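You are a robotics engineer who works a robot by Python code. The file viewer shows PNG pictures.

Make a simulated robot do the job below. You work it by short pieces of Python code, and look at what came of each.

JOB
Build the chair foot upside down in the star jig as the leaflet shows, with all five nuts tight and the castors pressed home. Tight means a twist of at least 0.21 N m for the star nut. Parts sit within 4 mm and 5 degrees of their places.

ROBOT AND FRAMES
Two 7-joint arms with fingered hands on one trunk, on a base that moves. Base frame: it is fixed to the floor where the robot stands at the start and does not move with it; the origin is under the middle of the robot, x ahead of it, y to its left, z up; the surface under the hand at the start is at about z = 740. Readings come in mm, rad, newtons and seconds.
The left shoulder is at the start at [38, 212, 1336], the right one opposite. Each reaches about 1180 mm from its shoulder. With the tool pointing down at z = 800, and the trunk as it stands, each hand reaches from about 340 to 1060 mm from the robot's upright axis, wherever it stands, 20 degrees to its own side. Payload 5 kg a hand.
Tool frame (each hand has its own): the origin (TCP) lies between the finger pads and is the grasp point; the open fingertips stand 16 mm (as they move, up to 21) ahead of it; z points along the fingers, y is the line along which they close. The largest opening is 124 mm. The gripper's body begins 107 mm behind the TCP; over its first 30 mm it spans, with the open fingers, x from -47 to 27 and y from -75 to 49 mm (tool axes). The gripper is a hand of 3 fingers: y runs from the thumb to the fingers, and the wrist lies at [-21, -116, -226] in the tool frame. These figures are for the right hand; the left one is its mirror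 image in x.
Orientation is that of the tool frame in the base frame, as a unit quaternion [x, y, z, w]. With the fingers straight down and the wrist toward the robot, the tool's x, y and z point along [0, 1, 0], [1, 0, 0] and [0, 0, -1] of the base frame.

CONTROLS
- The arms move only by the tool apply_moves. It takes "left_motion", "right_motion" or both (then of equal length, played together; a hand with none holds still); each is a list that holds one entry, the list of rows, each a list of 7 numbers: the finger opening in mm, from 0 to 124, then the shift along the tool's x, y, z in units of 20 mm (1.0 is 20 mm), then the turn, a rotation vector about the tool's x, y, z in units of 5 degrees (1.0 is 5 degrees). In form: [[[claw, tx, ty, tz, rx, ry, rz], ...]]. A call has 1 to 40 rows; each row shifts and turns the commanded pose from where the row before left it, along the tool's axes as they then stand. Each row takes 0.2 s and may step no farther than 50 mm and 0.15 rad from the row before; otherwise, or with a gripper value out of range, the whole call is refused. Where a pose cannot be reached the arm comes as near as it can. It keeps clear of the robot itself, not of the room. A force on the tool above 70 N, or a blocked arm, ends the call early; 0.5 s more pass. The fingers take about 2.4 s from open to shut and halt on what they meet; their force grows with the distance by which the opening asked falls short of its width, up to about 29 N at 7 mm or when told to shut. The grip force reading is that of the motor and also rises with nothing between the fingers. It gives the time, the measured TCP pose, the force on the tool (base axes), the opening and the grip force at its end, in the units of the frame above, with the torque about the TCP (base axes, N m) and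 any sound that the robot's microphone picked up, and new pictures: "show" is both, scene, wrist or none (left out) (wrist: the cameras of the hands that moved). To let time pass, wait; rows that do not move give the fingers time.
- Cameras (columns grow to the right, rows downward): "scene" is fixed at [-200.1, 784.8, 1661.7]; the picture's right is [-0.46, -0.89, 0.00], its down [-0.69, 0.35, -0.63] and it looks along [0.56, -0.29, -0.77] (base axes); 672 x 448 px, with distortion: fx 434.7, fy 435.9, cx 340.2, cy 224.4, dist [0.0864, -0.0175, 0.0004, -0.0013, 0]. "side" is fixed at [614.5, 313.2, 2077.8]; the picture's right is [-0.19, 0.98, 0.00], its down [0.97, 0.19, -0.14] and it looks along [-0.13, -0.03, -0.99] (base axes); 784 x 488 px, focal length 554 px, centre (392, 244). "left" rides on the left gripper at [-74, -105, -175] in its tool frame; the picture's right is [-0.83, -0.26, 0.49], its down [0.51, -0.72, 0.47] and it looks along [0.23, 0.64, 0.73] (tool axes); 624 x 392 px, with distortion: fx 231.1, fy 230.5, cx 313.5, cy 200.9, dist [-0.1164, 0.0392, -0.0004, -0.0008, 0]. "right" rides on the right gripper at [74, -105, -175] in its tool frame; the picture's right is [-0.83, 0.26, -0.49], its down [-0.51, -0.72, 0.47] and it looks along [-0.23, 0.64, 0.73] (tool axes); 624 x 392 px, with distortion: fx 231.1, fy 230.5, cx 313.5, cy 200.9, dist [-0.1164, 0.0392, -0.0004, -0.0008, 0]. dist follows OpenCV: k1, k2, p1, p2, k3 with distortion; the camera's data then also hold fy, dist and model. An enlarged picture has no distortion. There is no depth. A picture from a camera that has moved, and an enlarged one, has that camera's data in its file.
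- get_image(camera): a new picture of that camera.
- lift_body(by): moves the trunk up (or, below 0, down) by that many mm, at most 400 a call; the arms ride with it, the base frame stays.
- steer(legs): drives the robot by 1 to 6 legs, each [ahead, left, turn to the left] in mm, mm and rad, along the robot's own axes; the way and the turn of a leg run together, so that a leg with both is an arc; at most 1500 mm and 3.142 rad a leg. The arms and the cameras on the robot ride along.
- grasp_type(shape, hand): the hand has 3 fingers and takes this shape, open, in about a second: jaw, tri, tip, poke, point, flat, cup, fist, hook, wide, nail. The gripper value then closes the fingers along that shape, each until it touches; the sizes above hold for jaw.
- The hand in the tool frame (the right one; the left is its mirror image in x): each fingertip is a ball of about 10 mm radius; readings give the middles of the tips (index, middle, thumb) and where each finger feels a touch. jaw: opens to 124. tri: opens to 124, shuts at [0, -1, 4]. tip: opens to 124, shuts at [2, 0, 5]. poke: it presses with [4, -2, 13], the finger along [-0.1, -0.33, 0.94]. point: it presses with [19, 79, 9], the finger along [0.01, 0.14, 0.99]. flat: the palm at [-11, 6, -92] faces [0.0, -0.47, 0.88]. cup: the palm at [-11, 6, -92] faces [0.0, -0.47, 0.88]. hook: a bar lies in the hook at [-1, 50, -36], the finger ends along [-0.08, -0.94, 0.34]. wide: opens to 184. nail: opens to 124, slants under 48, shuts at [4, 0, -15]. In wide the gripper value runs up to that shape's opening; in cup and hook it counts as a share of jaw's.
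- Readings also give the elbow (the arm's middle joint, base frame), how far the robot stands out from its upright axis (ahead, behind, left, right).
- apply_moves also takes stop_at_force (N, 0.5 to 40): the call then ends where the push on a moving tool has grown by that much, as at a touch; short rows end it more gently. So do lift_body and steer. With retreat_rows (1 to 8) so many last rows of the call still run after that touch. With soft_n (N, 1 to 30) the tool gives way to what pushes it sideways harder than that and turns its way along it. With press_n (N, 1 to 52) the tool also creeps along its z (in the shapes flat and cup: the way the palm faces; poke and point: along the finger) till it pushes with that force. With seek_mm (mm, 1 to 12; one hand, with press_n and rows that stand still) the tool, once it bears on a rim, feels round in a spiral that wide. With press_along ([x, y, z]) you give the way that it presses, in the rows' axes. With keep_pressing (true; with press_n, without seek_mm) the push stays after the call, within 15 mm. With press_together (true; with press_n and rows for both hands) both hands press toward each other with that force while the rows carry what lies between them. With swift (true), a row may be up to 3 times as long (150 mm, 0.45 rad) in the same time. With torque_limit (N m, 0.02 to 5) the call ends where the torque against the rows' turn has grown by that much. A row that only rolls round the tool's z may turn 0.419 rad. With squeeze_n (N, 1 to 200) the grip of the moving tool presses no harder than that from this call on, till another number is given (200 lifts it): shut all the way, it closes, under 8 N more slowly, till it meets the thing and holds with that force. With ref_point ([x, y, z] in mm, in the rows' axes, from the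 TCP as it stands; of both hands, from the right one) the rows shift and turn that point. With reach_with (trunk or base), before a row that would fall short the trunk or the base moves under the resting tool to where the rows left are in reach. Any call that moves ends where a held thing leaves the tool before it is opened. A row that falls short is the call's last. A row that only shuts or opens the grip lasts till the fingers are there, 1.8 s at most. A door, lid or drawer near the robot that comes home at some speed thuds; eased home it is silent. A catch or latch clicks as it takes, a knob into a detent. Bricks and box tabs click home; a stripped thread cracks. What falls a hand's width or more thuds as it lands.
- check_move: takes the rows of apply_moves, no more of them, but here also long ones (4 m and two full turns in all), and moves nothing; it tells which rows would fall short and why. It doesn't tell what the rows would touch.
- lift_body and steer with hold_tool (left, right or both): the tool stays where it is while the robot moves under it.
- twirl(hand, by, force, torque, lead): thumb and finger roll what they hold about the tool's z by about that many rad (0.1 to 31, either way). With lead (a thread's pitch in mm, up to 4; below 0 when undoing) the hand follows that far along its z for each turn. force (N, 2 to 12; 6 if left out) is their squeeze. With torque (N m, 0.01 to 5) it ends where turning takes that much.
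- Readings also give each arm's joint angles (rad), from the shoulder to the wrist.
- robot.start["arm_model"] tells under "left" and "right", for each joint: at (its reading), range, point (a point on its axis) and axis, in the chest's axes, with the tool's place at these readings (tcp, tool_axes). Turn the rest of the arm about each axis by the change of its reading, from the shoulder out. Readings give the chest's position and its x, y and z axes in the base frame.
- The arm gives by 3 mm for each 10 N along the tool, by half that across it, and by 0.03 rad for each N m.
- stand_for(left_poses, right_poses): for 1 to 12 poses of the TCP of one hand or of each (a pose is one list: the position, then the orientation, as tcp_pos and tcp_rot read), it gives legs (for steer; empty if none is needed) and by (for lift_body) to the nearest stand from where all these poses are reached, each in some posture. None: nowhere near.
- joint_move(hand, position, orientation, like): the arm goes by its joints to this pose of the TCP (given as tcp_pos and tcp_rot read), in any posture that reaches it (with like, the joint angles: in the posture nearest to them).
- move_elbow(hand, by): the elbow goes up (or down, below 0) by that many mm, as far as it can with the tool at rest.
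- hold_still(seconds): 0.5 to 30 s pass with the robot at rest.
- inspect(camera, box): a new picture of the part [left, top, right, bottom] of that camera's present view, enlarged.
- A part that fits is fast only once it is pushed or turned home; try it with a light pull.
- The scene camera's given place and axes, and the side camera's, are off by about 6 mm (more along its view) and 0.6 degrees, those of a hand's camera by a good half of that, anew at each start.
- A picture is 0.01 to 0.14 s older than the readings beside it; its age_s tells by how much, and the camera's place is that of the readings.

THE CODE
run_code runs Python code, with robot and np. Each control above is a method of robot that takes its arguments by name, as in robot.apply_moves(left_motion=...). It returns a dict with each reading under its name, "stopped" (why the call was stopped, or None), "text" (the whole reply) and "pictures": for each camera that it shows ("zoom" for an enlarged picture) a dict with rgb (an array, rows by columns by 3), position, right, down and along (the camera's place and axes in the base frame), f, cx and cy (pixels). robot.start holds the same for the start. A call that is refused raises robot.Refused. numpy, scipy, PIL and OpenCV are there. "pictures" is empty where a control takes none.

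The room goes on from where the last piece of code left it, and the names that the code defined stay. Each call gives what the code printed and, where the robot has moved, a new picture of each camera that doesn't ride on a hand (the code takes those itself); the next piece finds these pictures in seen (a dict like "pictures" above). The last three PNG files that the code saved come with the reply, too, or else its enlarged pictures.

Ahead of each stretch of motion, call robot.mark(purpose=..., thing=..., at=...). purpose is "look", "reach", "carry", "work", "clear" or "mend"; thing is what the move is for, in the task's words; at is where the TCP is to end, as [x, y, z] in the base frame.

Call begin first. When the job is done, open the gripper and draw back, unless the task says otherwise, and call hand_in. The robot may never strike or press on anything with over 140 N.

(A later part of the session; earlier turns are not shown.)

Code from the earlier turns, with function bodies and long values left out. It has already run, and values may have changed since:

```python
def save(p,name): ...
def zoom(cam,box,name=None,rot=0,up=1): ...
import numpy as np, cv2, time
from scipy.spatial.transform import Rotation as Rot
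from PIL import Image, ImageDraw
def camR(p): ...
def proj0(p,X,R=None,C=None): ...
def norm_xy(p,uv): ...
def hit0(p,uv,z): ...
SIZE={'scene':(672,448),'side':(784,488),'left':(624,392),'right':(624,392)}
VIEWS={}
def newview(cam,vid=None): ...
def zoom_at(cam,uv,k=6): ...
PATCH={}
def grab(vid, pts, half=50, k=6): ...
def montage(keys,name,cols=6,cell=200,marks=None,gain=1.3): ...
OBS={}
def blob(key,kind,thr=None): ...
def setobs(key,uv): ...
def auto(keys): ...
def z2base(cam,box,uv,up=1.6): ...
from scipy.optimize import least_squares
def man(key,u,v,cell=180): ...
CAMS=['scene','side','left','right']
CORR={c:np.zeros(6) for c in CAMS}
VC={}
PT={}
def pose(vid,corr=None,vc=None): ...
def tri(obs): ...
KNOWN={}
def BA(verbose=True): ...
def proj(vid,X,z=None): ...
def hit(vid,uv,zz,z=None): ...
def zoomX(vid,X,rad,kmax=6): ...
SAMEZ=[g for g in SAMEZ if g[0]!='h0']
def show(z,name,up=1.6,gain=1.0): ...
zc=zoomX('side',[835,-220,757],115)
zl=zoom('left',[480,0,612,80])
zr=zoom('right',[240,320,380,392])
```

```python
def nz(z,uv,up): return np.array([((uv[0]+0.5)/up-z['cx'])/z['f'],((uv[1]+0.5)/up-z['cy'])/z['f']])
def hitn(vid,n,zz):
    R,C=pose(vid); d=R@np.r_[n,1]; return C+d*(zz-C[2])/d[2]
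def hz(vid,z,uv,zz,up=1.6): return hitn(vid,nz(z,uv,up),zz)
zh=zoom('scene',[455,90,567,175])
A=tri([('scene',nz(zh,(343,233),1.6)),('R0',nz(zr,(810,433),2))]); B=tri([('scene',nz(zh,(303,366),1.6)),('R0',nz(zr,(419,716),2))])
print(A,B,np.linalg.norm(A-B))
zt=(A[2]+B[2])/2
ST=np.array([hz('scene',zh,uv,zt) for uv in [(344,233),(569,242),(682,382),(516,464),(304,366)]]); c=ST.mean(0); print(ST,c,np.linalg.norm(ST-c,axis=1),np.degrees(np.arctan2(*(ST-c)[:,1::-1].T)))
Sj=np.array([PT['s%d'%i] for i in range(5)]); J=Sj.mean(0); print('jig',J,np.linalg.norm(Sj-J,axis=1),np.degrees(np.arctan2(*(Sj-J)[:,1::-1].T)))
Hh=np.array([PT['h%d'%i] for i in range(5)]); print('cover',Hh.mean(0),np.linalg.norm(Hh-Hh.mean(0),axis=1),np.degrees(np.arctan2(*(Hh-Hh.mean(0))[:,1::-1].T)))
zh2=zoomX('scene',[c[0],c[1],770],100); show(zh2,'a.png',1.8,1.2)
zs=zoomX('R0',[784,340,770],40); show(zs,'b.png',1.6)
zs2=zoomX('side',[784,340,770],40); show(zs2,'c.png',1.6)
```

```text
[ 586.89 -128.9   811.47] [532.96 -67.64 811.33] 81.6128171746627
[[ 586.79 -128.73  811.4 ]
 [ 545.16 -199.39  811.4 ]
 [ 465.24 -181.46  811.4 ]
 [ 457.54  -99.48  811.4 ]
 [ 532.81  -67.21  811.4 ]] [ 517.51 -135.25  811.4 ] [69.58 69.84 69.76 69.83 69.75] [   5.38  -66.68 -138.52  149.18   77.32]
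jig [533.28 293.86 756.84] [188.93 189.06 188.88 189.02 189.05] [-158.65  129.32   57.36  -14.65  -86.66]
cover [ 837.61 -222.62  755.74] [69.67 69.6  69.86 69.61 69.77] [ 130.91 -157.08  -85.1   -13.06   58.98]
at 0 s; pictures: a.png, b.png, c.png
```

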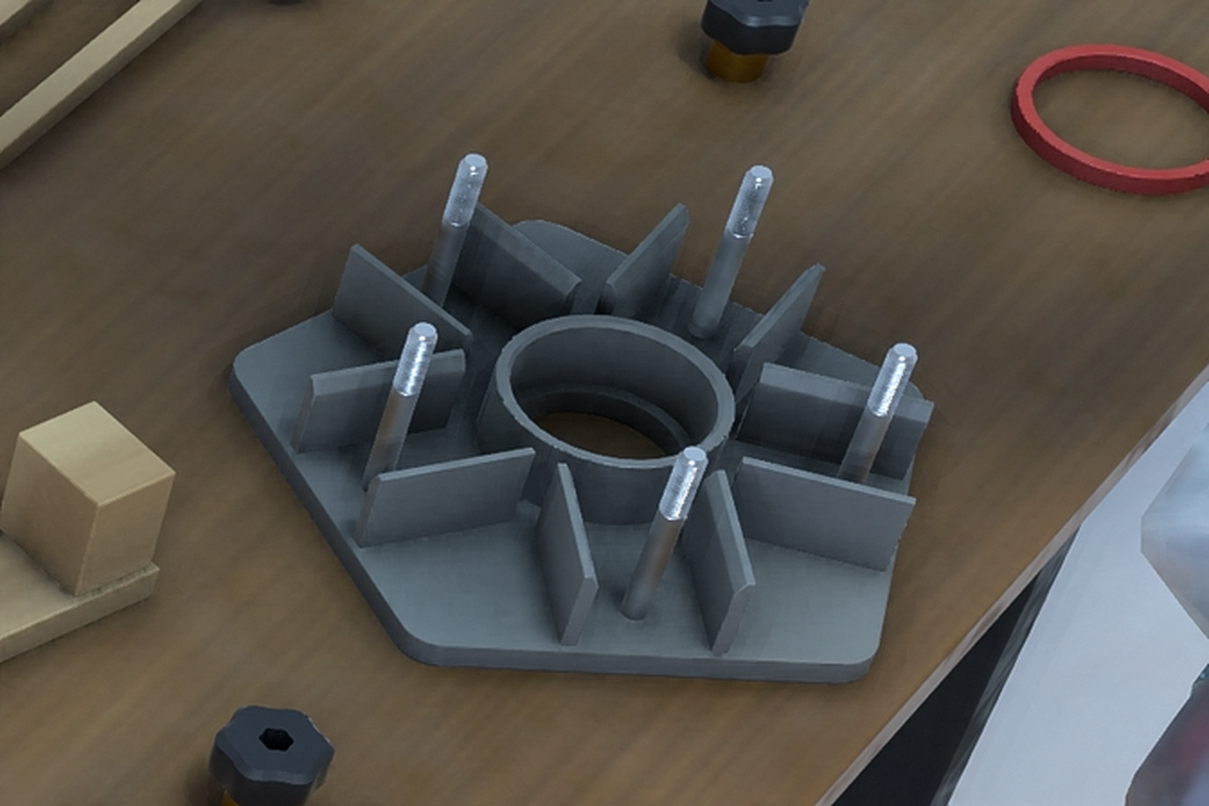

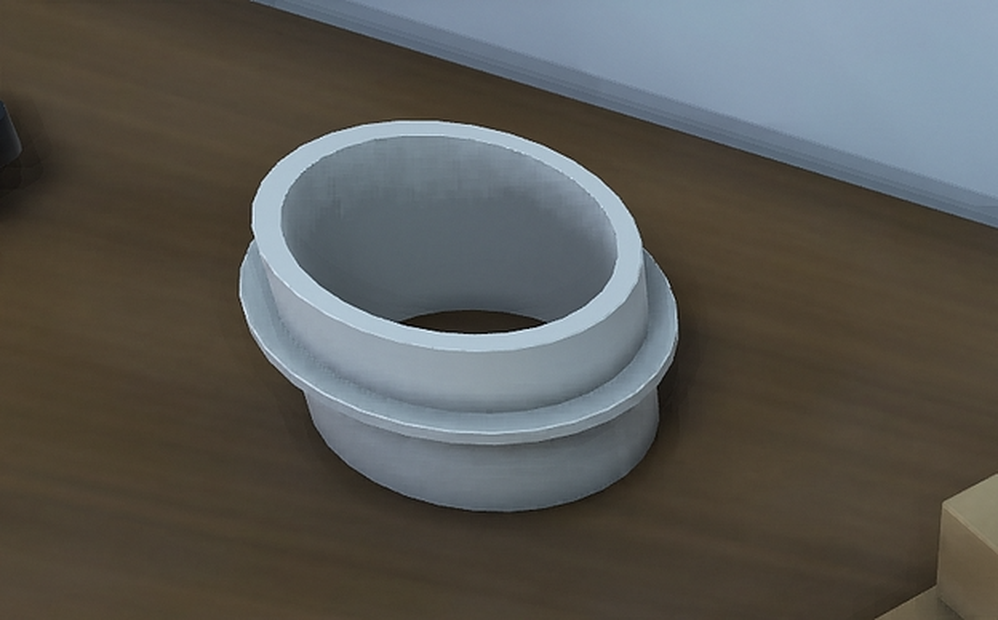

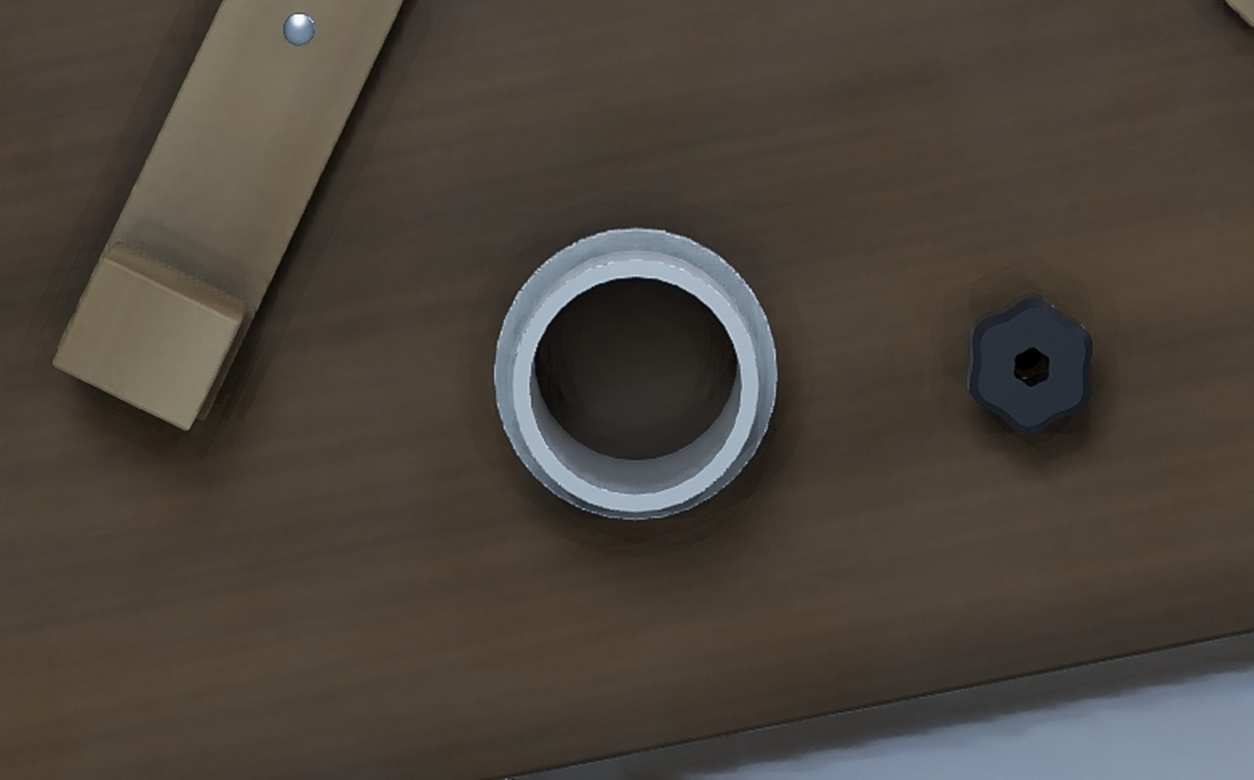

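```python
import inspect as _i
DIST=[('t0','t4',240.),('l0','l4',240.),('l0','t0',200.),('l4','t4',200.),('l2','t2',200.)]+[('s%d'%i,'s%d'%((i+2)%5),2*190*np.sin(np.radians(72))) for i in range(5)]
def BA(verbose=True):
    names=sorted({k[1] for k in OBS}); 
    cnt={n:sum(1 for k in OBS if k[1]==n) for n in names}
    ing={n:g for g in SAMEZ for n in g}
    names=[n for n in names if cnt[n]>1 or n in ing or n in KNOWN]
    for n in names:
        if n not in PT and cnt[n]>1: PT[n]=tri([(k[0],o) for k,o in OBS.items() if k[1]==n])
        elif n not in PT and n in KNOWN: PT[n]=np.array(KNOWN[n][0],float)
    for n in names:
        if n not in PT:
            z=np.mean([PT[m][2] for m in ing[n] if m in PT]); k=[k for k in OBS if k[1]==n][0]; R,C=pose(k[0]); d=R@np.r_[OBS[k],1]; PT[n]=C+d*(z-C[2])/d[2]
    keys=[k for k in OBS if k[1] in names]; ni={n:i for i,n in enumerate(names)}
    hv=sorted({k[0] for k in keys if VIEWS[k[0]]['cam'] in('left','right')})
    x0=np.r_[np.concatenate([CORR[c] for c in CAMS]),np.concatenate([VC.get(v,np.zeros(6)) for v in hv]),np.concatenate([PT[n] for n in names])]
    nv=24+6*len(hv); vids=sorted({k[0] for k in keys})
    idx={v:[i for i,k in enumerate(keys) if k[0]==v] for v in vids}; O=np.array([OBS[k] for k in keys]); pi=np.array([ni[k[1]] for k in keys])
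    sg=np.array([(0.12 if k[0] in('scene','side') else 0.2)/VIEWS[k[0]]['p']['f'] for k in keys])
    def res(x,raw=False):
        cc={c:x[6*i:6*i+6] for i,c in enumerate(CAMS)}; vc={v:x[24+6*i:30+6*i] for i,v in enumerate(hv)}; P=x[nv:].reshape(-1,3)
        E=np.zeros((len(keys),2)); D=np.zeros(len(keys))
        for v in vids:
            R,C=pose(v,cc[VIEWS[v]['cam']],vc.get(v,np.zeros(6))); Y=(P[pi[idx[v]]]-C)@R; E[idx[v]]=Y[:,:2]/Y[:,2:]-O[idx[v]]; D[idx[v]]=Y[:,2]
        if raw: return E*D[:,None]
        En=E/sg[:,None]; r2=(En**2).sum(1,keepdims=True); En=En/(1+r2/9)**0.25
        out=[En.ravel()]
        for c in CAMS: out.append(cc[c]/(np.array([7,7,7,4,4,9]) if c in('scene','side') else np.array([4,4,4,2.2,2.2,5])))
        for v in hv: out.append(vc[v]/np.array([1.5,1.5,1.5,.4,.4,.4]))
        for g in SAMEZ:
            z=np.array([P[ni[n],2] for n in g if n in ni]); 
            if len(z): out.append((z-z.mean())/0.15)
        for n,(X,s) in KNOWN.items():
            if n in ni: out.append((P[ni[n]]-X)/s)
        out.append([(np.linalg.norm((P[ni[a]]-P[ni[b]])[:2])-d)/0.5 for a,b,d in DIST])
        return np.concatenate(out)
    s=least_squares(res,x0,method='lm'); x=s.x
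    for i,c in enumerate(CAMS): CORR[c]=x[6*i:6*i+6].copy()
    for i,v in enumerate(hv): VC[v]=x[24+6*i:30+6*i].copy()
    cov=np.linalg.inv(s.jac.T@s.jac); sd=np.sqrt(np.diag(cov))[nv:].reshape(-1,3)
    for n in names: PT[n]=x[nv:].reshape(-1,3)[ni[n]].copy()
    E=res(x,True)
    print('rms mm',np.sqrt((E**2).mean()).round(3),'cost',round(2*s.cost,1),'n',len(keys))
    print('worst',[(keys[i],E[i].round(1).tolist()) for i in np.argsort(-np.linalg.norm(E,axis=1))[:4]])
    for c in CAMS: print(c,CORR[c])
    if verbose:
        for v in hv: print(v,VC[v])
        for n in names:
            if verbose is True or n in verbose: print(n,PT[n],sd[ni[n]])
for i,uv in enumerate([(473,162),(760,174),(904,351),(693,455),(424,331)]): OBS[('scene','u%d'%i)]=nz(zh2,uv,1.8)
OBS[('R0','u0')]=nz(zr,(810,433),2); OBS[('R0','u4')]=nz(zr,(419,716),2); SAMEZ.append(['u%d'%i for i in range(5)])
BA()
def circ(c,r,n=120,nrm=None,a0=0,a1=360):
    a=np.radians(np.linspace(a0,a1,n)); P=np.c_[np.cos(a),np.sin(a),0*a]*r
    if nrm is not None:
        nrm=np.array(nrm,float)/np.linalg.norm(nrm); ax=np.cross([0,0,1],nrm); s=np.linalg.norm(ax)
        if s>1e-9: P=Rot.from_rotvec(ax/s*np.arcsin(s)).apply(P)
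    return P+np.array(c)
def overlay(vid,z,curves,name,up=1.6,gain=1.0,cols=[(255,0,0),(0,255,0),(255,255,0),(0,255,255),(255,0,255)]):
    im=show(z,name,up,gain); d=ImageDraw.Draw(im)
    for i,P in enumerate(curves):
        uv=proj(vid,P,z)*up-0.5
        if len(uv)==1: u,v=uv[0]; d.line([u-6,v,u+6,v],fill=cols[i%len(cols)]); d.line([u,v-6,u,v+6],fill=cols[i%len(cols)])
        elif len(uv)>=30:
            for u,v in uv: d.point([(u,v),(u+1,v)],fill=cols[i%len(cols)])
        else: d.line([tuple(q) for q in uv],fill=cols[i%len(cols)])
    im.save(name); return im
def fitc(obs,x0,fix={}):
    # obs: list of (vid,z,up,pts); x=[cx,cy,cz,r]
    def res(x):
        o=[]
        for vid,z,up,pts in obs:
            for uv in pts: o.append(np.linalg.norm(hz(vid,z,uv,x[2],up)[:2]-x[:2])-x[3])
        return np.r_[o,[(x[i]-v)*20 for i,v in fix.items()]]
    s=least_squares(res,np.array(x0,float)); return s.x,np.abs(s.fun).max()
x,e=fitc([('R0',zs,1.6,[(252,215),(410,121),(642,255),(480,351),(560,157),(310,300)]),('side',zs2,1.6,[(513,385),(758,385),(636,259),(636,511)])],[780,340,790,28]); print('sleeve top outer',x,e); SL=x
print('inner',fitc([('R0',zs,1.6,[(282,218),(420,136),(617,252),(478,334)]),('side',zs2,1.6,[(530,385),(741,385),(636,277),(636,494)])],[780,340,790,28]))
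print('flange',fitc([('R0',zs,1.6,[(241,287),(480,433),(678,322),(330,397)]),('side',zs2,1.6,[(495,374),(776,374),(636,228),(636,519)])],[780,340,790,28]))
print('bottom',fitc([('R0',zs,1.6,[(500,511),(400,492),(600,490)])],[780,340,740,28],{0:SL[0],1:SL[1],3:SL[3]}))
print('bottom in',fitc([('R0',zs,1.6,[(470,310),(410,319),(540,321)])],[780,340,740,28],{0:SL[0],1:SL[1],3:SL[3]-4}))
```

```text
rms mm 0.069 cost 21.6 n 77
worst [(('scene', 'u0'), [0.3, -0.1]), (('L0', 'n5'), [-0.1, -0.3]), (('L0', 's3'), [-0.2, -0.2]), (('L0', 's2'), [-0.2, -0.1])]
scene [-2.95 -0.78 -5.98 -3.66  1.88 -5.65]
side [-2.45  7.47  4.2   0.99 -2.67  1.43]
left [ 4.74 -3.75 -2.94  0.52 -2.6  -8.5 ]
right [ 1.01 -1.96  2.36 -1.56  0.45  7.89]
L0 [ 0.67 -0.53 -0.41  0.02 -0.09 -0.05]
R0 [ 0.14 -0.28  0.33 -0.05  0.02  0.05]
h0 [ 794.82 -172.09  756.72] [2.56 2.   2.55]
h1 [ 776.22 -252.12  751.62] [2.64 2.04 2.56]
h2 [ 846.63 -294.66  748.34] [2.72 2.18 2.67]
h3 [ 908.8  -240.72  751.45] [2.69 2.19 2.65]
h4 [ 876.71 -164.93  756.79] [2.59 2.09 2.61]
k1 [408.86 620.54 769.14] [2.33 1.61 2.44]
k2 [343.26 788.18 769.14] [2.47 1.64 2.45]
l0 [233.52 519.8  782.75] [2.3  1.64 2.51]
l1 [211.59 575.69 782.75] [2.34 1.65 2.52]
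l2 [189.73 631.63 782.75] [2.34 1.64 2.51]
l3 [167.83 687.49 782.74] [2.38 1.66 2.51]
l4 [145.92 743.4  782.76] [2.42 1.69 2.52]
n1 [ 650.44 -307.91  770.86] [2.65 1.98 2.4 ]
n2 [447.73  37.31 770.89] [2.31 1.64 2.4 ]
n3 [731.49 150.67 770.86] [2.29 1.77 2.4 ]
n4 [823.62 144.98 770.87] [2.34 1.88 2.4 ]
n5 [762.32 434.88 770.86] [2.29 1.82 2.4 ]
r1 [678.43  33.52 752.99] [2.36 1.77 2.7 ]
r2 [712.03  46.62 752.99] [2.37 1.79 2.7 ]
s0 [357.62 224.64 754.26] [2.26 1.58 2.39]
s1 [413.98 440.83 754.26] [2.26 1.59 2.39]
s2 [636.84 453.89 754.25] [2.28 1.7  2.39]
s3 [718.33 246.   754.25] [2.28 1.76 2.39]
s4 [545.7  104.3  754.27] [2.29 1.64 2.39]
t0 [419.88 592.64 799.7 ] [2.29 1.59 2.4 ]
t1 [397.99 648.58 799.71] [2.32 1.59 2.4 ]
t2 [376.13 704.44 799.7 ] [2.37 1.6  2.4 ]
t3 [354.25 760.32 799.69] [2.41 1.62 2.4 ]
t4 [332.36 816.14 799.7 ] [2.47 1.63 2.4 ]
u0 [ 588.53 -131.31  808.38] [2.42 1.84 2.5 ]
u1 [ 546.46 -202.05  808.38] [2.57 1.94 2.5 ]
u2 [ 466.53 -184.55  808.38] [2.51 1.87 2.5 ]
u3 [ 458.83 -102.28  808.38] [2.43 1.81 2.5 ]
u4 [534.12 -69.85 808.38] [2.36 1.74 2.49]
sleeve top outer [780.95 341.88 794.36  28.67] 0.5250657568691786
inner (array([781.04, 341.92, 794.42,  24.79]), np.float64(0.05989461638365512))
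flange (array([780.85, 341.69, 775.85,  33.62]), np.float64(0.30230811325357365))
bottom (array([780.95, 341.88, 743.06,  28.67]), np.float64(0.14900134825220235))
bottom in (array([780.95, 341.88, 742.91,  24.67]), np.float64(0.13561796095260092))
at 0 s; pictures: none, as the robot has not moved
```

```python
U=np.array([PT['u%d'%i] for i in range(5)]); HC=U.mean(0); ang=np.degrees(np.arctan2(*(U-HC)[:,1::-1].T)); print('hub',HC,np.linalg.norm(U-HC,axis=1),ang%72)
Sj=np.array([PT['s%d'%i] for i in range(5)]); J=Sj.mean(0); print('jig',J,np.degrees(np.arctan2(*(Sj-J)[:,1::-1].T))%72)
fx={0:HC[0],1:HC[1]}
print('collar out',fitc([('scene',zh2,1.8,[(496,372),(590,315),(735,412),(640,470),(540,441),(690,345)])],[*HC[:2],780,33],fx))
print('collar in',fitc([('scene',zh2,1.8,[(510,376),(592,325),(720,408),(640,459)])],[*HC[:2],780,33],fx))
def zat(vid,z,uv,up,xy):
    R,C=pose(vid); d=R@np.r_[nz(z,uv,up),1]; t=((np.array(xy[:2])-C[:2])@d[:2])/(d[:2]@d[:2]); return C+t*d
print('stud base',zat('scene',zh2,(634,609),1.8,PT['u3']),PT['u3'],'thread end',zat('scene',zh2,(674,510),1.8,PT['u3']))
def hubl(P,a=None):
    a=np.radians(ang[3] if a is None else a); d=P-HC; return np.array([d[0]*np.cos(a)+d[1]*np.sin(a),-d[0]*np.sin(a)+d[1]*np.cos(a),P[2]])
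zb=zat('scene',zh2,(634,609),1.8,PT['u3'])[2]
for uv in [(561,641),(576,645),(712,650),(726,652),(640,657)]: print('base',uv,hubl(hz('scene',zh2,uv,zb,1.8)))
P=hz('scene',zh2,(561,641),zb,1.8); Q=zat('scene',zh2,(586,579),1.8,P); print('fin top',Q)
for uv in [(586,579),(559,464),(746,586),(719,471)]: print(hubl(hz('scene',zh2,uv,Q[2],1.8)))
zr1=zoomX('side',[570,-395,745],45); zr2=zoomX('scene',[570,-395,745],45); show(zr1,'a.png'); show(zr2,'b.png')
zj=zoomX('side',[534,294,755],125); show(zj,'c.png')
```

```text
hub [ 518.89 -138.01  808.38] [69.95 69.73 70.06 69.89 69.84] [5.49 5.29 5.63 5.25 5.4 ]
jig [534.49 293.93 754.26] [57.39 57.36 57.39 57.39 57.38]
collar out (array([ 518.89, -138.01,  772.27,   34.06]), np.float64(0.6372621359857433))
collar in (array([ 518.89, -138.01,  772.34,   29.64]), np.float64(0.2551675414944725))
stud base [ 458.66 -102.4   751.66] [ 458.83 -102.28  808.38] thread end [ 458.36 -102.63  788.76]
base (561, 641) [ 84.76 -22.57 751.66]
base (576, 645) [ 86.13 -18.6  751.66]
base (712, 650) [ 85.55  19.33 751.66]
base (726, 652) [ 86.11  23.12 751.66]
base (640, 657) [ 89.85  -1.4  751.66]
fin top [457.24 -75.54 775.18]
[ 84.93 -22.16 775.18]
[ 36.71 -22.14 775.18]
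[ 84.75  21.78 775.18]
[ 36.59  22.81 775.18]
at 0 s; pictures: a.png, b.png, c.png
```

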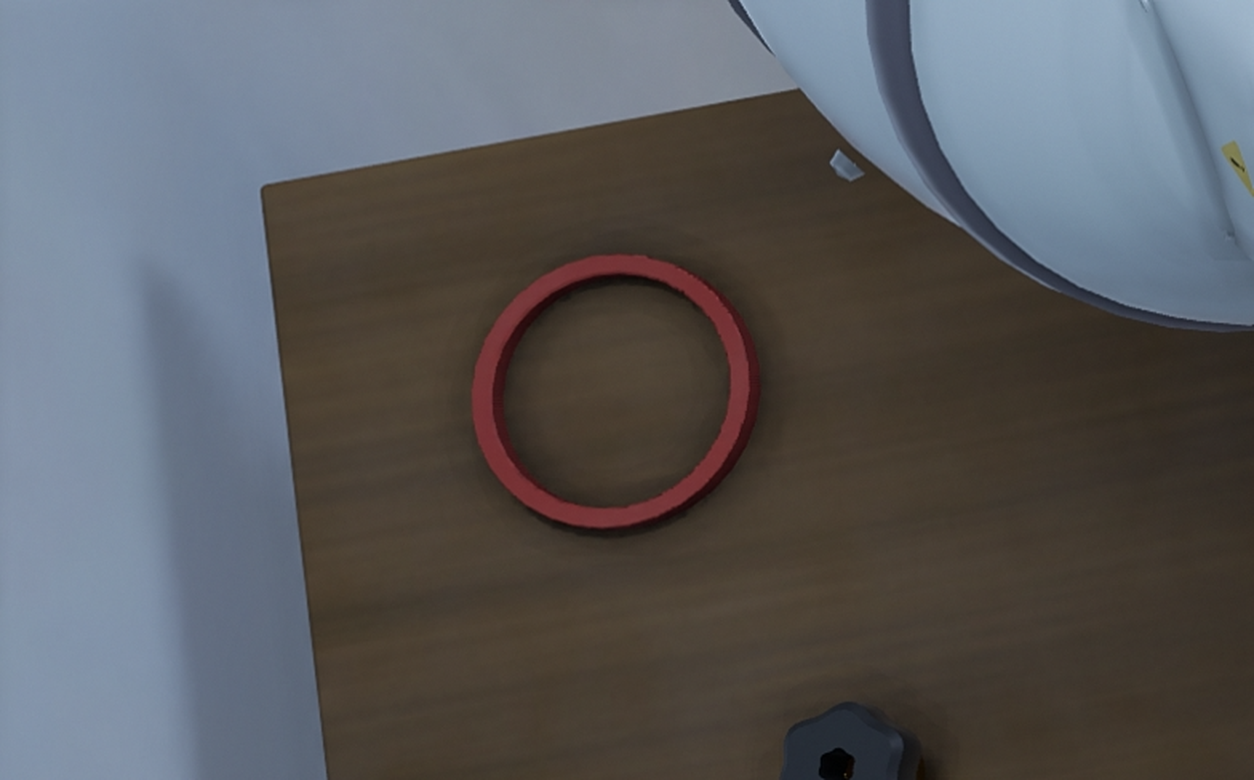

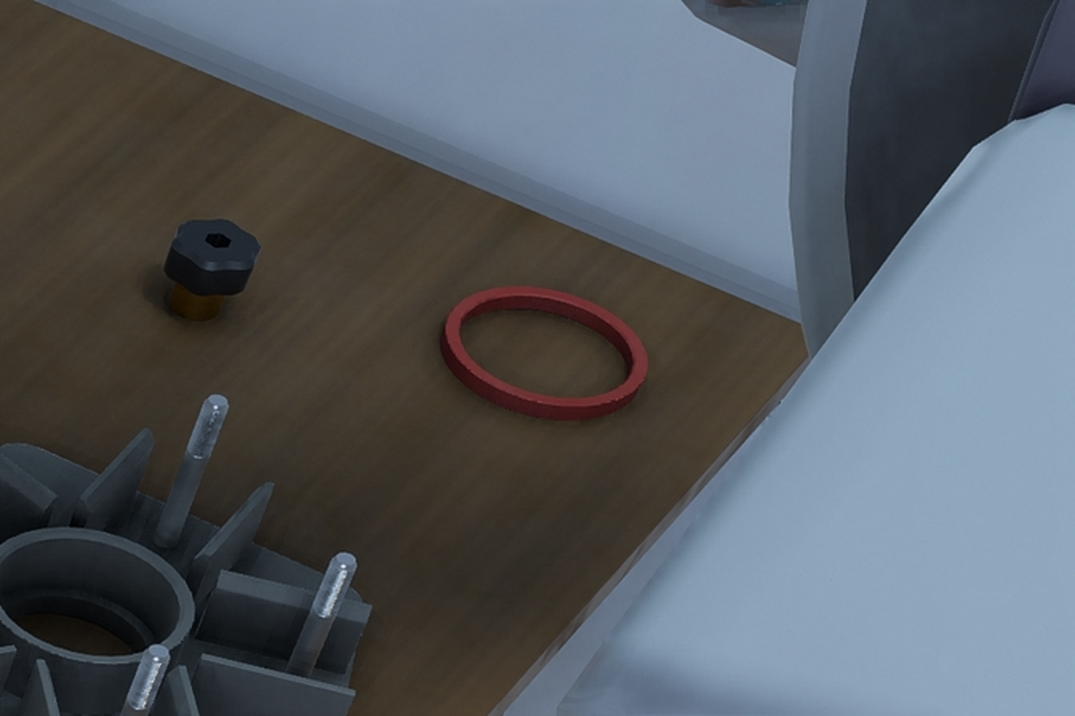

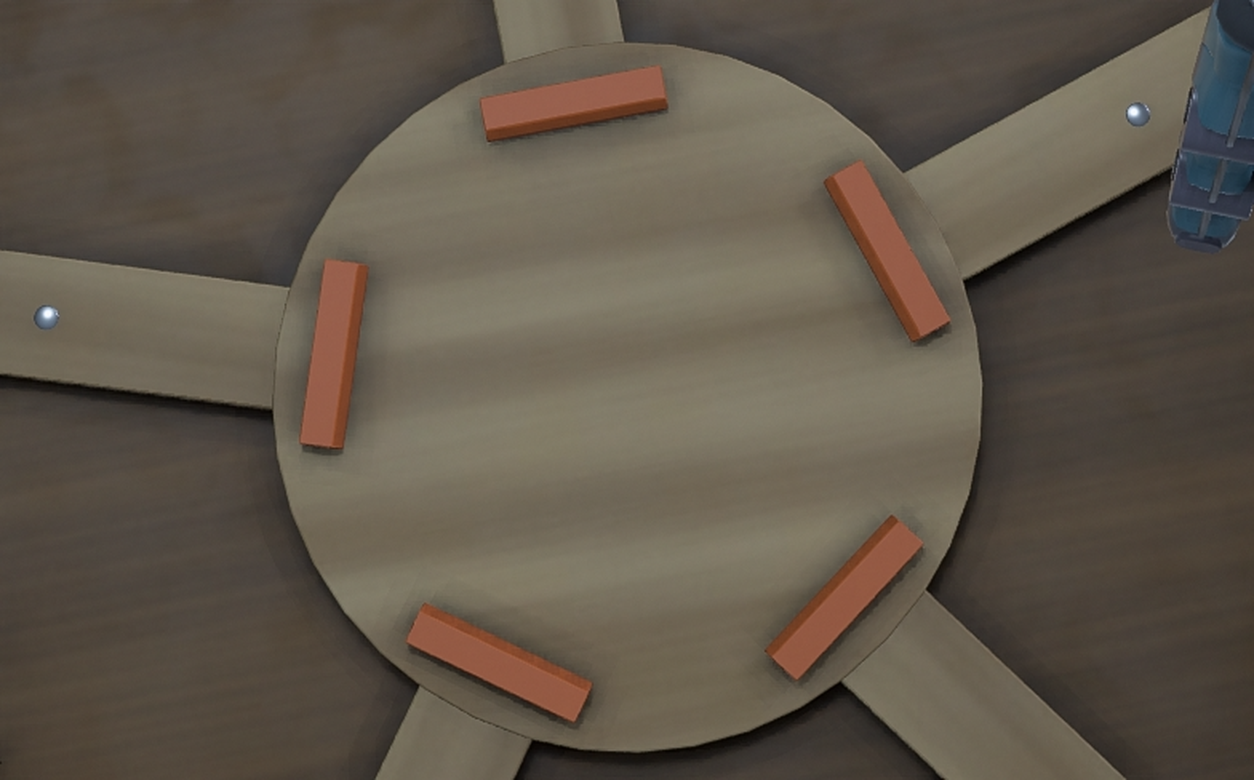

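```python
RG,e=fitc([('side',zr1,1.6,[(472,400),(620,254),(749,380),(600,527)]),('scene',zr2,1.6,[(445,332),(520,287),(648,365),(575,405)])],[570,-395,748,33]); print('ring top out',RG,e)
print('ring in',fitc([('side',zr1,1.6,[(491,398),(618,273),(731,382),(602,508)]),('scene',zr2,1.6,[(459,333),(523,295),(634,364),(573,397)])],[570,-395,748,33]))
print('ring bottom',fitc([('scene',zr2,1.6,[(570,419),(500,404),(630,402)])],[570,-395,742,33],{0:RG[0],1:RG[1],3:RG[3]}))
Hh=np.array([PT['h%d'%i] for i in range(5)]); CC=Hh.mean(0); u,s,vt=np.linalg.svd(Hh-CC); CN=vt[2]*np.sign(vt[2][2]); print('cover',CC,CN,np.degrees(np.arccos(CN[2])),np.degrees(np.arctan2(*(Hh-CC)[:,1::-1].T))%72)
def fitc_n(obs,c0,nrm):
    def res(x):
        o=[]; c=c0+nrm*x[0]
        for vid,z,up,pts in obs:
            R,C=pose(vid)
            for uv in pts:
                d=R@np.r_[nz(z,uv,up),1]; P=C+d*((c-C)@nrm)/(d@nrm); o.append(np.linalg.norm(P-c)-x[1])
        return o
    s=least_squares(res,[10,30]); return s.x,np.abs(s.fun).max()
print('cover collar top out',fitc_n([('side',zc,1.6,[(485,410),(595,292),(697,400),(585,514)]),('L0',zl,2,[(387,357),(480,393),(620,245)])],CC,CN))
print('cover collar in',fitc_n([('side',zc,1.6,[(495,410),(595,303),(687,400),(585,503)]),('L0',zl,2,[(404,356),(480,385),(620,251)])],CC,CN))
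print('cover collar foot',fitc_n([('side',zc,1.6,[(721,385)]),('L0',zl,2,[(376,412),(470,450),(600,415)])],CC,CN))
ja=np.radians(57.38)
def jigl(P,k): a=ja+np.radians(72*k); d=P-J; return np.array([d[0]*np.cos(a)+d[1]*np.sin(a),-d[0]*np.sin(a)+d[1]*np.cos(a),P[2]])
print('stops',[jigl(hz('side',zj,uv,757),k).round(1) for uv,k in [((893,516),0),((766,651),0),((825,181),1),((914,342),1),((488,141),2),((668,107),2),((368,265),3),((343,449),3)]])
zk=zoomX('side',[455,650,780],70); show(zk,'a.png',1.6,1.8)
zk2=zoomX('scene',[400,830,780],50); show(zk2,'b.png',1.6,1.8)
zk3=zoomX('L0',[420,760,780],110); show(zk3,'c.png',1.8,1.8)
```

```text
ring top out [ 570.47 -396.77  749.44   34.27] 0.45032552971420614
ring in (array([ 570.42, -396.73,  749.4 ,   29.59]), np.float64(0.35674464416770846))
ring bottom (array([ 570.47, -396.77,  743.84,   34.27]), np.float64(0.23314405210084743))
cover [ 840.64 -224.9   752.98] [ 0.01 -0.07  1.  ] 3.807932522845954 [58.94 58.91 58.91 58.94 58.97]
cover collar top out (array([15.54, 32.79]), np.float64(0.3464231136032936))
cover collar in (array([15.78, 29.56]), np.float64(0.33935949753739436))
cover collar foot (array([ 0.49, 32.6 ]), np.float64(1.2338229008919015))
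stops [array([ 89.4,  29.8, 757. ]), array([ 89.2, -29.6, 757. ]), array([ 89.3,  29.5, 757. ]), array([ 89.2, -30.1, 757. ]), array([ 88.7,  29.6, 757. ]), array([ 88.9, -30. , 757. ]), array([ 88.7, -30.1, 757. ]), array([ 88.5,  29.9, 757. ])]
at 0 s; pictures: a.png, b.png, c.png
```

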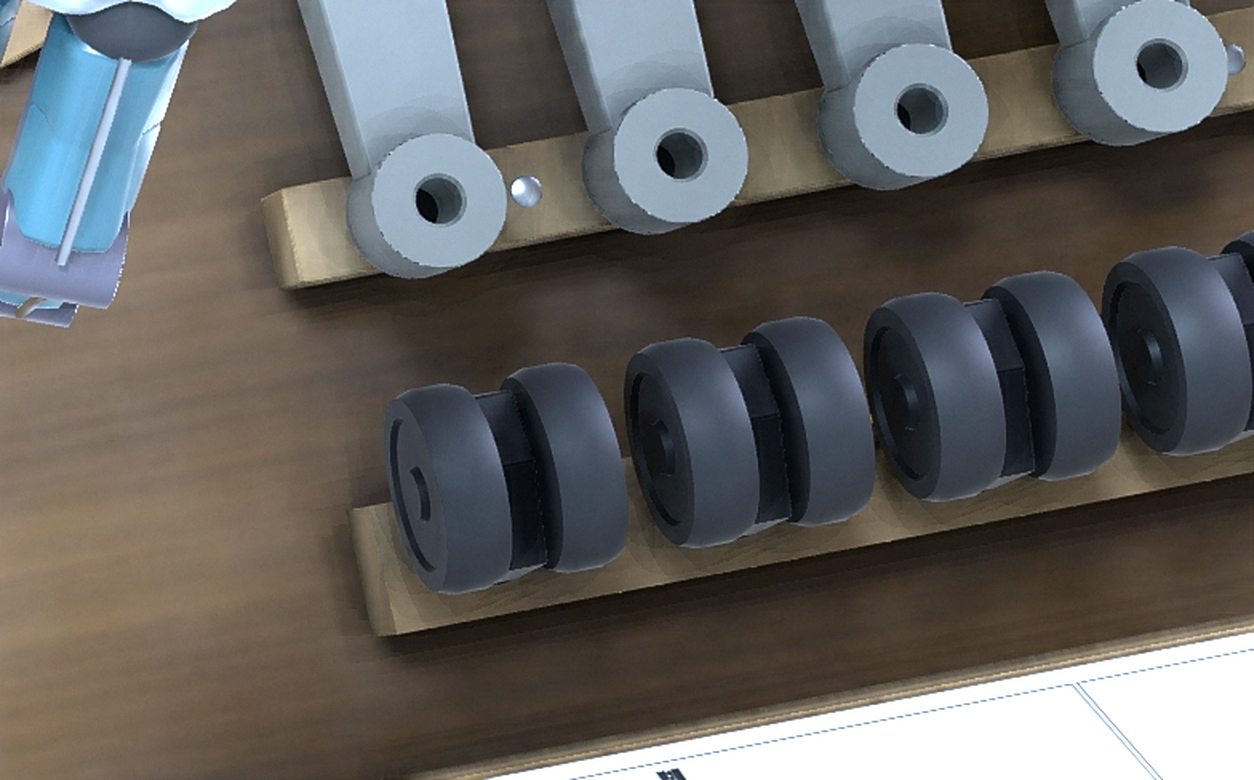

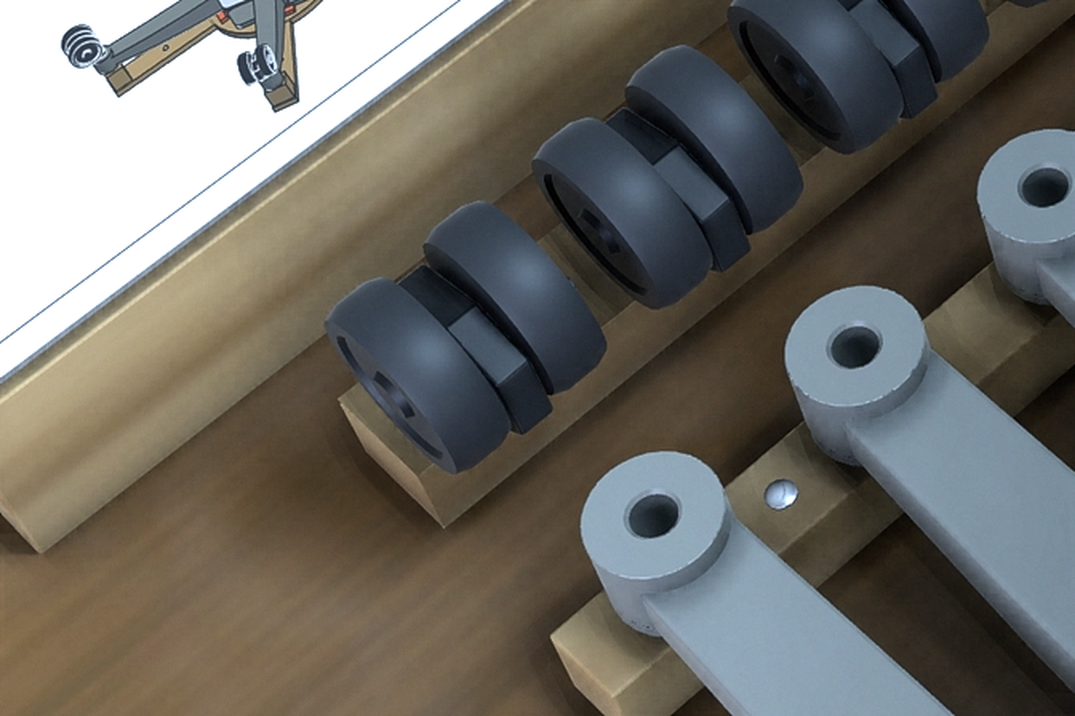

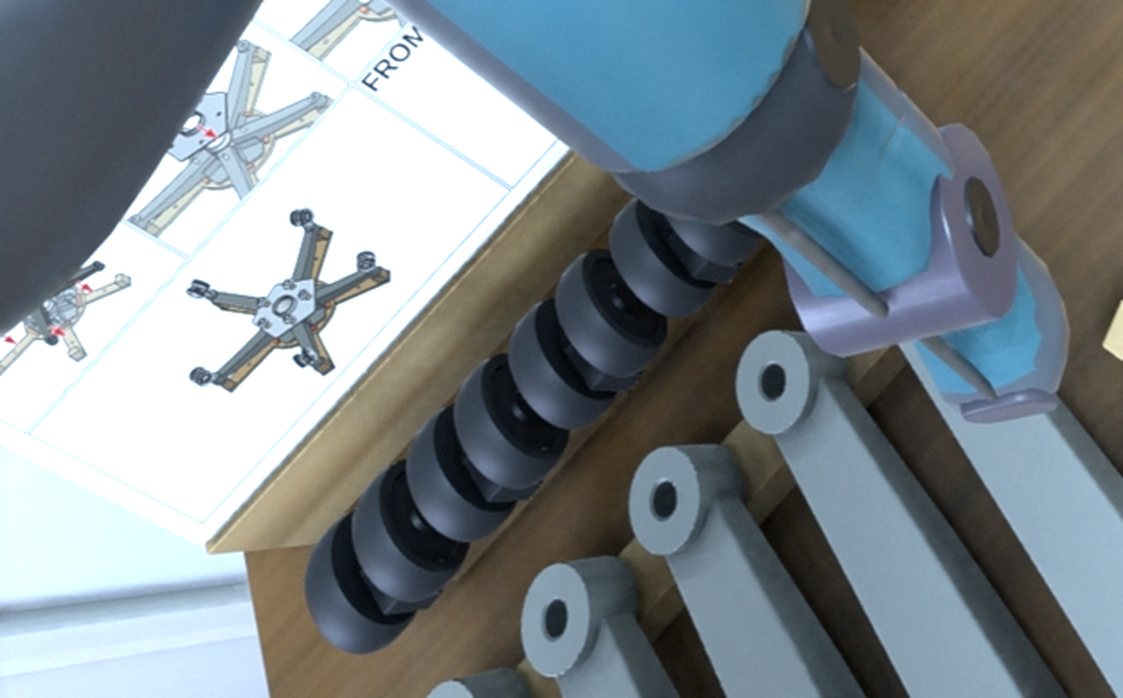

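```python
ST_=robot.start; STATE=dict(ST_)
def upd(r):
    for k,v in r.items():
        if k not in('pictures','text'): STATE[k]=v
    return r
def Rdown(yaw,tx=0,ty=0):
    # yaw: base direction of the tool's y (deg)
    return Rot.from_euler('z',yaw,degrees=True).as_matrix()@np.array([[0,1,0],[1,0,0],[0,0,-1.]]).T
def cur(h): return np.array(STATE[h+'_tcp_pos'],float),Rot.from_quat(STATE[h+'_tcp_rot']).as_matrix()
AM=ST_['arm_model']
def chest(): 
    M=np.array(STATE['chest axes'],float).T; u,s,vt=np.linalg.svd(M); return np.array(STATE['chest position'],float),u@vt
def rodr(a,t):
    K=np.array([[0,-a[2],a[1]],[a[2],0,-a[0]],[-a[1],a[0],0]]); return np.eye(3)+np.sin(t)*K+(1-np.cos(t))*K@K
for h in AM:
    AM[h]['ax']=np.array(AM[h]['axis'],float); AM[h]['ax']/=np.linalg.norm(AM[h]['ax'],axis=1)[:,None]; AM[h]['pt']=np.array(AM[h]['point'],float); AM[h]['rg']=np.array(AM[h]['range'])
def fk(h,q,ch=None,full=False):
    m=AM[h]; p0,R=chest() if ch is None else ch; t=p0.copy(); P=[];A=[]
    for i in range(7):
        P.append(R@m['pt'][i]+t); A.append(R@m['ax'][i]); Ri=rodr(m['ax'][i],q[i]-m['at'][i])
        t=t+R@(m['pt'][i]-Ri@m['pt'][i]); R=R@Ri
    p=R@np.array(m['tcp'])+t; Rt=R@np.array(m['tool_axes']).T
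    return (p,Rt,np.array(P),np.array(A)) if full else (p,Rt)
for h in('left','right'):
    p,R,P,A=fk(h,STATE[h+'_joint angles'],full=True); print(p,cur(h)[0],P,STATE[h+'_elbow'])
def longrow(p0,R0,p1,R1,g):
    return [g,*(R0.T@(np.array(p1)-p0)/20),*(np.degrees(Rot.from_matrix(R0.T@R1).as_rotvec())/5)]
p0,R0=cur('right')
r=robot.check_move(right_motion=[[longrow(p0,R0,[519,-138,770],Rdown(5),90)]]); print(r)
p0,R0=cur('left')
r=robot.check_move(left_motion=[[longrow(p0,R0,[300,545,770],Rdown(111),90)]]); print(r)
r=robot.check_move(left_motion=[[longrow(p0,R0,[300,545,770],Rdown(-69),90)]]); print(r)
```

```text
[ 410.88  437.96 1074.05] [ 411.9  437.2 1074.1] [[  37.41  127.7  1336.03]
 [  37.41  211.5  1336.03]
 [  -0.36  323.47 1254.6 ]
 [ -56.18  599.4  1069.63]
 [  70.24  573.9  1137.83]
 [ 295.54  459.18 1299.76]
 [ 328.51  459.23 1255.74]] [-55.6, 600.4, 1071.6]
[ 643.72   30.07 1000.81] [ 644.4   30.3 1000.9] [[  37.41 -128.2  1336.03]
 [  37.41 -211.9  1336.03]
 [ 125.28 -253.68 1230.54]
 [ 354.16 -325.97  994.19]
 [ 430.39 -217.8  1055.41]
 [ 528.17    8.78 1226.48]
 [ 561.27    8.75 1182.45]] [352.6, -325.7, 996.4]
{'stopped': None, 'text': 'every row is in reach\nright fingertips at the last pose, as now bent (base frame): [[589.0, -122.0, 766.0], [592.0, -147.0, 765.0], [447.0, -143.0, 768.0]]', 'every row is in reach': '', 'right fingertips at the last pose, as now bent (base frame)': [[589.0, -122.0, 766.0], [592.0, -147.0, 765.0], [447.0, -143.0, 768.0]], 'pictures': {}}
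{'stopped': None, 'text': 'left hand would fall short: row 1 (row 1: joint 4 at its end (1 is at the shoulder); short by 324.0 mm and 1.833 rad; another posture of the arm reaches the last pose; with reach_with the robot looks for a place from which the rows are in reach)\nleft fingertips at the last pose, as now bent (base frame): [[283.0, 615.0, 767.0], [260.0, 607.0, 766.0], [326.0, 479.0, 768.0]]', 'left hand would fall short': 'row 1 (row 1: joint 4 at its end (1 is at the shoulder); short by 324.0 mm and 1.833 rad; another posture of the arm reaches the last pose; with reach_with the robot looks for a place from which the rows are in reach)', 'left fingertips at the last pose, as now bent (base frame)': [[283.0, 615.0, 767.0], [260.0, 607.0, 766.0], [326.0, 479.0, 768.0]], 'pictures': {}}
{'stopped': None, 'text': 'every row is in reach\nleft fingertips at the last pose, as now bent (base frame): [[317.0, 476.0, 766.0], [341.0, 485.0, 765.0], [275.0, 613.0, 769.0]]', 'every row is in reach': '', 'left fingertips at the last pose, as now bent (base frame)': [[317.0, 476.0, 766.0], [341.0, 485.0, 765.0], [275.0, 613.0, 769.0]], 'pictures': {}}
at 0 s; pictures: scene, side
```

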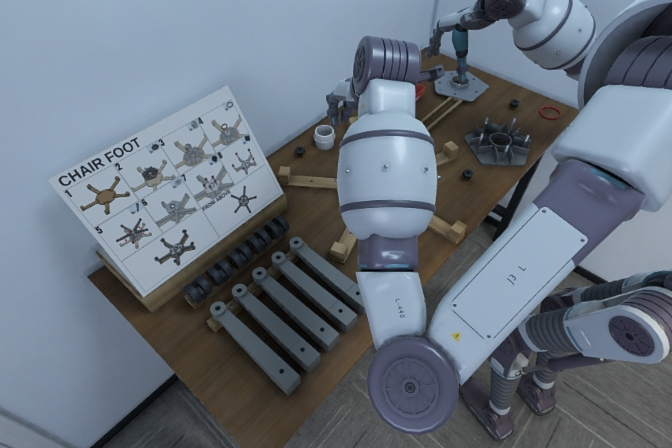

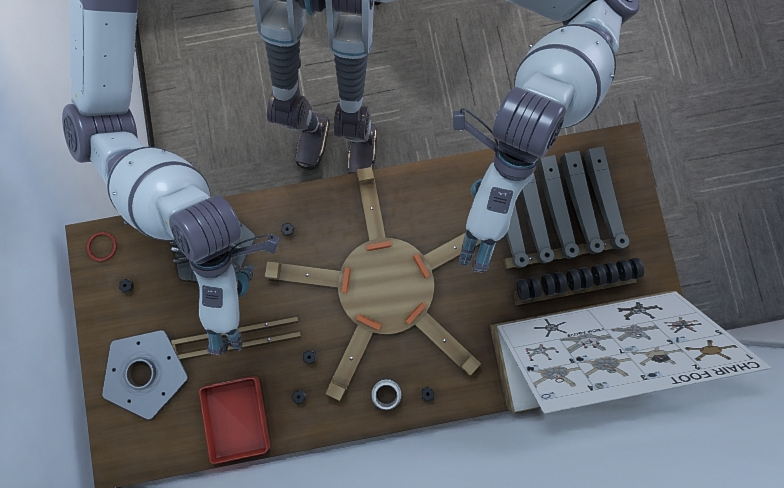

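```python
GAP={'left':124.,'right':124.}
def plan(h,wps,v=42.,w=0.13,rnd=60.,start=None,acc=0.34,g0=None):
    """wps: list of (pos,R or None,gap or None[,round]); returns rows and the poses"""
    p,R=cur(h) if start is None else start; g=GAP[h] if g0 is None else g0
    N=[(np.array(p,float),R,g,0)]
    for q in wps:
        R=R if q[1] is None else q[1]; g=g if q[2] is None else q[2]; N.append((np.array(q[0],float),R,g,q[3] if len(q)>3 else rnd))
    def lerp(a,b,t): return (a[0]+(b[0]-a[0])*t, a[1]@Rot.from_rotvec(Rot.from_matrix(a[1].T@b[1]).as_rotvec()*t).as_matrix(), a[2]+(b[2]-a[2])*t)
    L=[max(np.linalg.norm(N[i+1][0]-N[i][0]),1e-6) for i in range(len(N)-1)]
    D=[N[0][:3]]; prev=N[0][:3]
    for i in range(1,len(N)):
        if i<len(N)-1 and N[i][3]>0:
            a=lerp(N[i],N[i-1],min(N[i][3]/L[i-1],0.5 if i>1 else 0.8)); b=lerp(N[i],N[i+1],min(N[i][3]/L[i],0.5 if i<len(N)-2 else 0.8))
            D+=[lerp(prev,a,t) for t in np.linspace(0,1,30)[1:]]
            D+=[lerp(lerp(a,N[i],t),lerp(N[i],b,t),t) for t in np.linspace(0,1,30)[1:]]; prev=b
        else:
            D+=[lerp(prev,N[i],t) for t in np.linspace(0,1,40)[1:]]; prev=N[i][:3]
    ds=np.array([max(np.linalg.norm(D[i+1][0]-D[i][0])/v,Rot.from_matrix(D[i][1].T@D[i+1][1]).magnitude()/w,abs(D[i+1][2]-D[i][2])/11.,1e-9) for i in range(len(D)-1)])
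    s=np.r_[0,np.cumsum(ds)]; n=1
    while True:
        prof=np.minimum(1,np.minimum(np.arange(1,n+1),np.arange(n,0,-1))*acc)
        if prof.sum()>=s[-1]: break
        n+=1
    ss=np.cumsum(prof)/prof.sum()*s[-1]; poses=[]
    for x in ss:
        i=min(np.searchsorted(s,x,side='right')-1,len(D)-2); poses.append(lerp(D[i],D[i+1],min(1,(x-s[i])/ds[i])))
    rows=[]; p,R=N[0][:2]
    for q in poses: rows.append([float(x) for x in longrow(p,R,q[0],q[1],float(np.clip(q[2],0,184)))]); p,R=q[:2]
    return rows,poses
def yawof(R): return np.degrees(np.arctan2(R[1,1],R[0,1]))
def rep(r,hs):
    if r.get('stopped'): print('STOPPED:',r['stopped'])
    for h in hs:
        p,R=cur(h); print(h,'t',r.get('t'),'p',p,'yaw %.2f'%yawof(R),'z',(R[:,2]*57.3)[:2],'F',r.get(h+'_wrist_force'),'T',r.get(h+'_torque'),'gap',r.get(h+'_finger_gap'),'grip',r.get(h+'_grip_force'),'q',np.array(r.get(h+'_joint angles')),'el',r.get(h+'_elbow'))
    skip=('t:','left_tcp','right_tcp','left_wrist','right_wrist','left_torque','right_torque','left_finger','right_finger','left_grip','right_grip','left_shape','right_shape','left_joint','right_joint','left_elbow','right_elbow','trunk travel','robot x','stands out','chest')
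    ex=[l for l in r['text'].split('\n') if not l.startswith(skip)]
    if ex: print('  |',' | '.join(ex))
def run(rows,**kw):
    n=max(len(v) for v in rows.values())
    rows={h:v+[[v[-1][0],0,0,0,0,0,0]]*(n-len(v)) for h,v in rows.items()}
    for i in range(0,n,40):
        r=upd(robot.apply_moves(**{h+'_motion':[v[i:i+40]] for h,v in rows.items()},**kw))
        if r.get('stopped'): break
    for h,v in rows.items(): GAP[h]=v[-1][0]
    rep(r,list(rows)); return r
def chk(h,rows):
    # merge rows pairwise if too many
    if len(rows)>40:
        p,R=np.zeros(3),np.eye(3); P=[(p,R)]
        for q in rows: p=p+R@(np.array(q[1:4])*20); R=R@Rot.from_rotvec(np.radians(np.array(q[4:])*5)).as_matrix(); P.append((p,R))
        ii=np.unique(np.round(np.linspace(0,len(rows),40)).astype(int)); rows=[longrow(*P[a],*P[b],rows[b-1][0]) for a,b in zip(ii[:-1],ii[1:])]
    t=robot.check_move(**{h+'_motion':[[[float(x) for x in q] for q in rows]]})['text'].split('\n')[0]; return t
def go(h,wps,check=True,pk={},**kw):
    rows,poses=plan(h,wps,**pk)
    if check:
        t=chk(h,rows)
        if 'every row' not in t: print('NOT RUN:',t); return None
    return run({h:rows},**kw)
def mark(p,t,at): robot.mark(purpose=p,thing=t,at=[float(round(x,1)) for x in at])
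def dirv(a): return np.array([np.cos(np.radians(a)),np.sin(np.radians(a)),0])
ya=41.4
tgt=np.r_[HC[:2],0]+14*dirv(ya)+[0,0,850]
p0,R0=cur('right')
rows,_=plan('right',[(tgt,Rdown(ya),103),(tgt-[0,0,85],None,None,0),(tgt+[0,0,10],None,None,0),([547,299,860],Rdown(21.4),None),([547,299,778],None,None)])
print(chk('right',rows))
mark('reach','hub',tgt)
r=go('right',[(tgt+[10,10,45],Rdown(ya-3),105),(tgt,Rdown(ya),103)])
print(r['text'])
newview('right','R1'); save(VIEWS['R1']['p'],'a.png')
```

```text
every row is in reach
right t 2.3 p [ 528.2 -128.4  851.3] yaw 41.07 z [0.35 0.22] F [-0.2, -0.2, 0.5] T [0.03, -0.02, -0.04] gap 106.3 grip 1.2 q [ 0.61  0.86 -0.74  2.18  0.71 -1.09  0.24] el [171.9, -557.8, 1029.3]
  | right joints allow a turn about the tool's z of: [2.443, -3.665]
t: 2.3
left_tcp_pos: [411.7, 437.1, 1074.4]
left_tcp_rot: [0.707, 0.707, -0.001, 0.0]
left_wrist_force: [-0.1, 0.0, 0.4]
left_torque: [0.01, -0.03, 0.01]
left_finger_gap: 123.7
left_grip_force: 0.0
left_shape: jaw
left_fingertips: [[-9.3, 70.6, 4.3], [16.1, 71.3, 4.8], [-0.5, -71.4, 2.1]]
left_joint angles: [-0.15, 0.895, 0.71, 2.501, 1.025, -1.552, 0.393]
left_elbow: [-54.0, 603.1, 1069.7]
right_tcp_pos: [528.2, -128.4, 851.3]
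right_tcp_rot: [0.414, 0.91, 0.003, 0.002]
right_wrist_force: [-0.2, -0.2, 0.5]
right_torque: [0.03, -0.02, -0.04]
right_finger_gap: 106.3
right_grip_force: 1.2
right_shape: jaw
right_fingertips: [[8.0, 63.0, 5.0], [-15.9, 61.3, 4.2], [0.5, -61.6, 3.8]]
right_joint angles: [0.614, 0.86, -0.74, 2.178, 0.71, -1.089, 0.241]
right_elbow: [171.9, -557.8, 1029.3]
right joints allow a turn about the tool's z of: [2.443, -3.665]
trunk travel left (down, up): [-520.0, 43.0]
robot x, y, heading: [-0.3, 0.7, -0.002]
stands out: [616.0, 260.0, 693.0, 651.0]
chest position: [18.2, -0.3, 1341.2]
chest axes: [[0.9601, 0.0, -0.2796], [0.0, 1.0, 0.0001], [0.2796, -0.0001, 0.9601]]
at 2 s; pictures: scene, side, a.png
```

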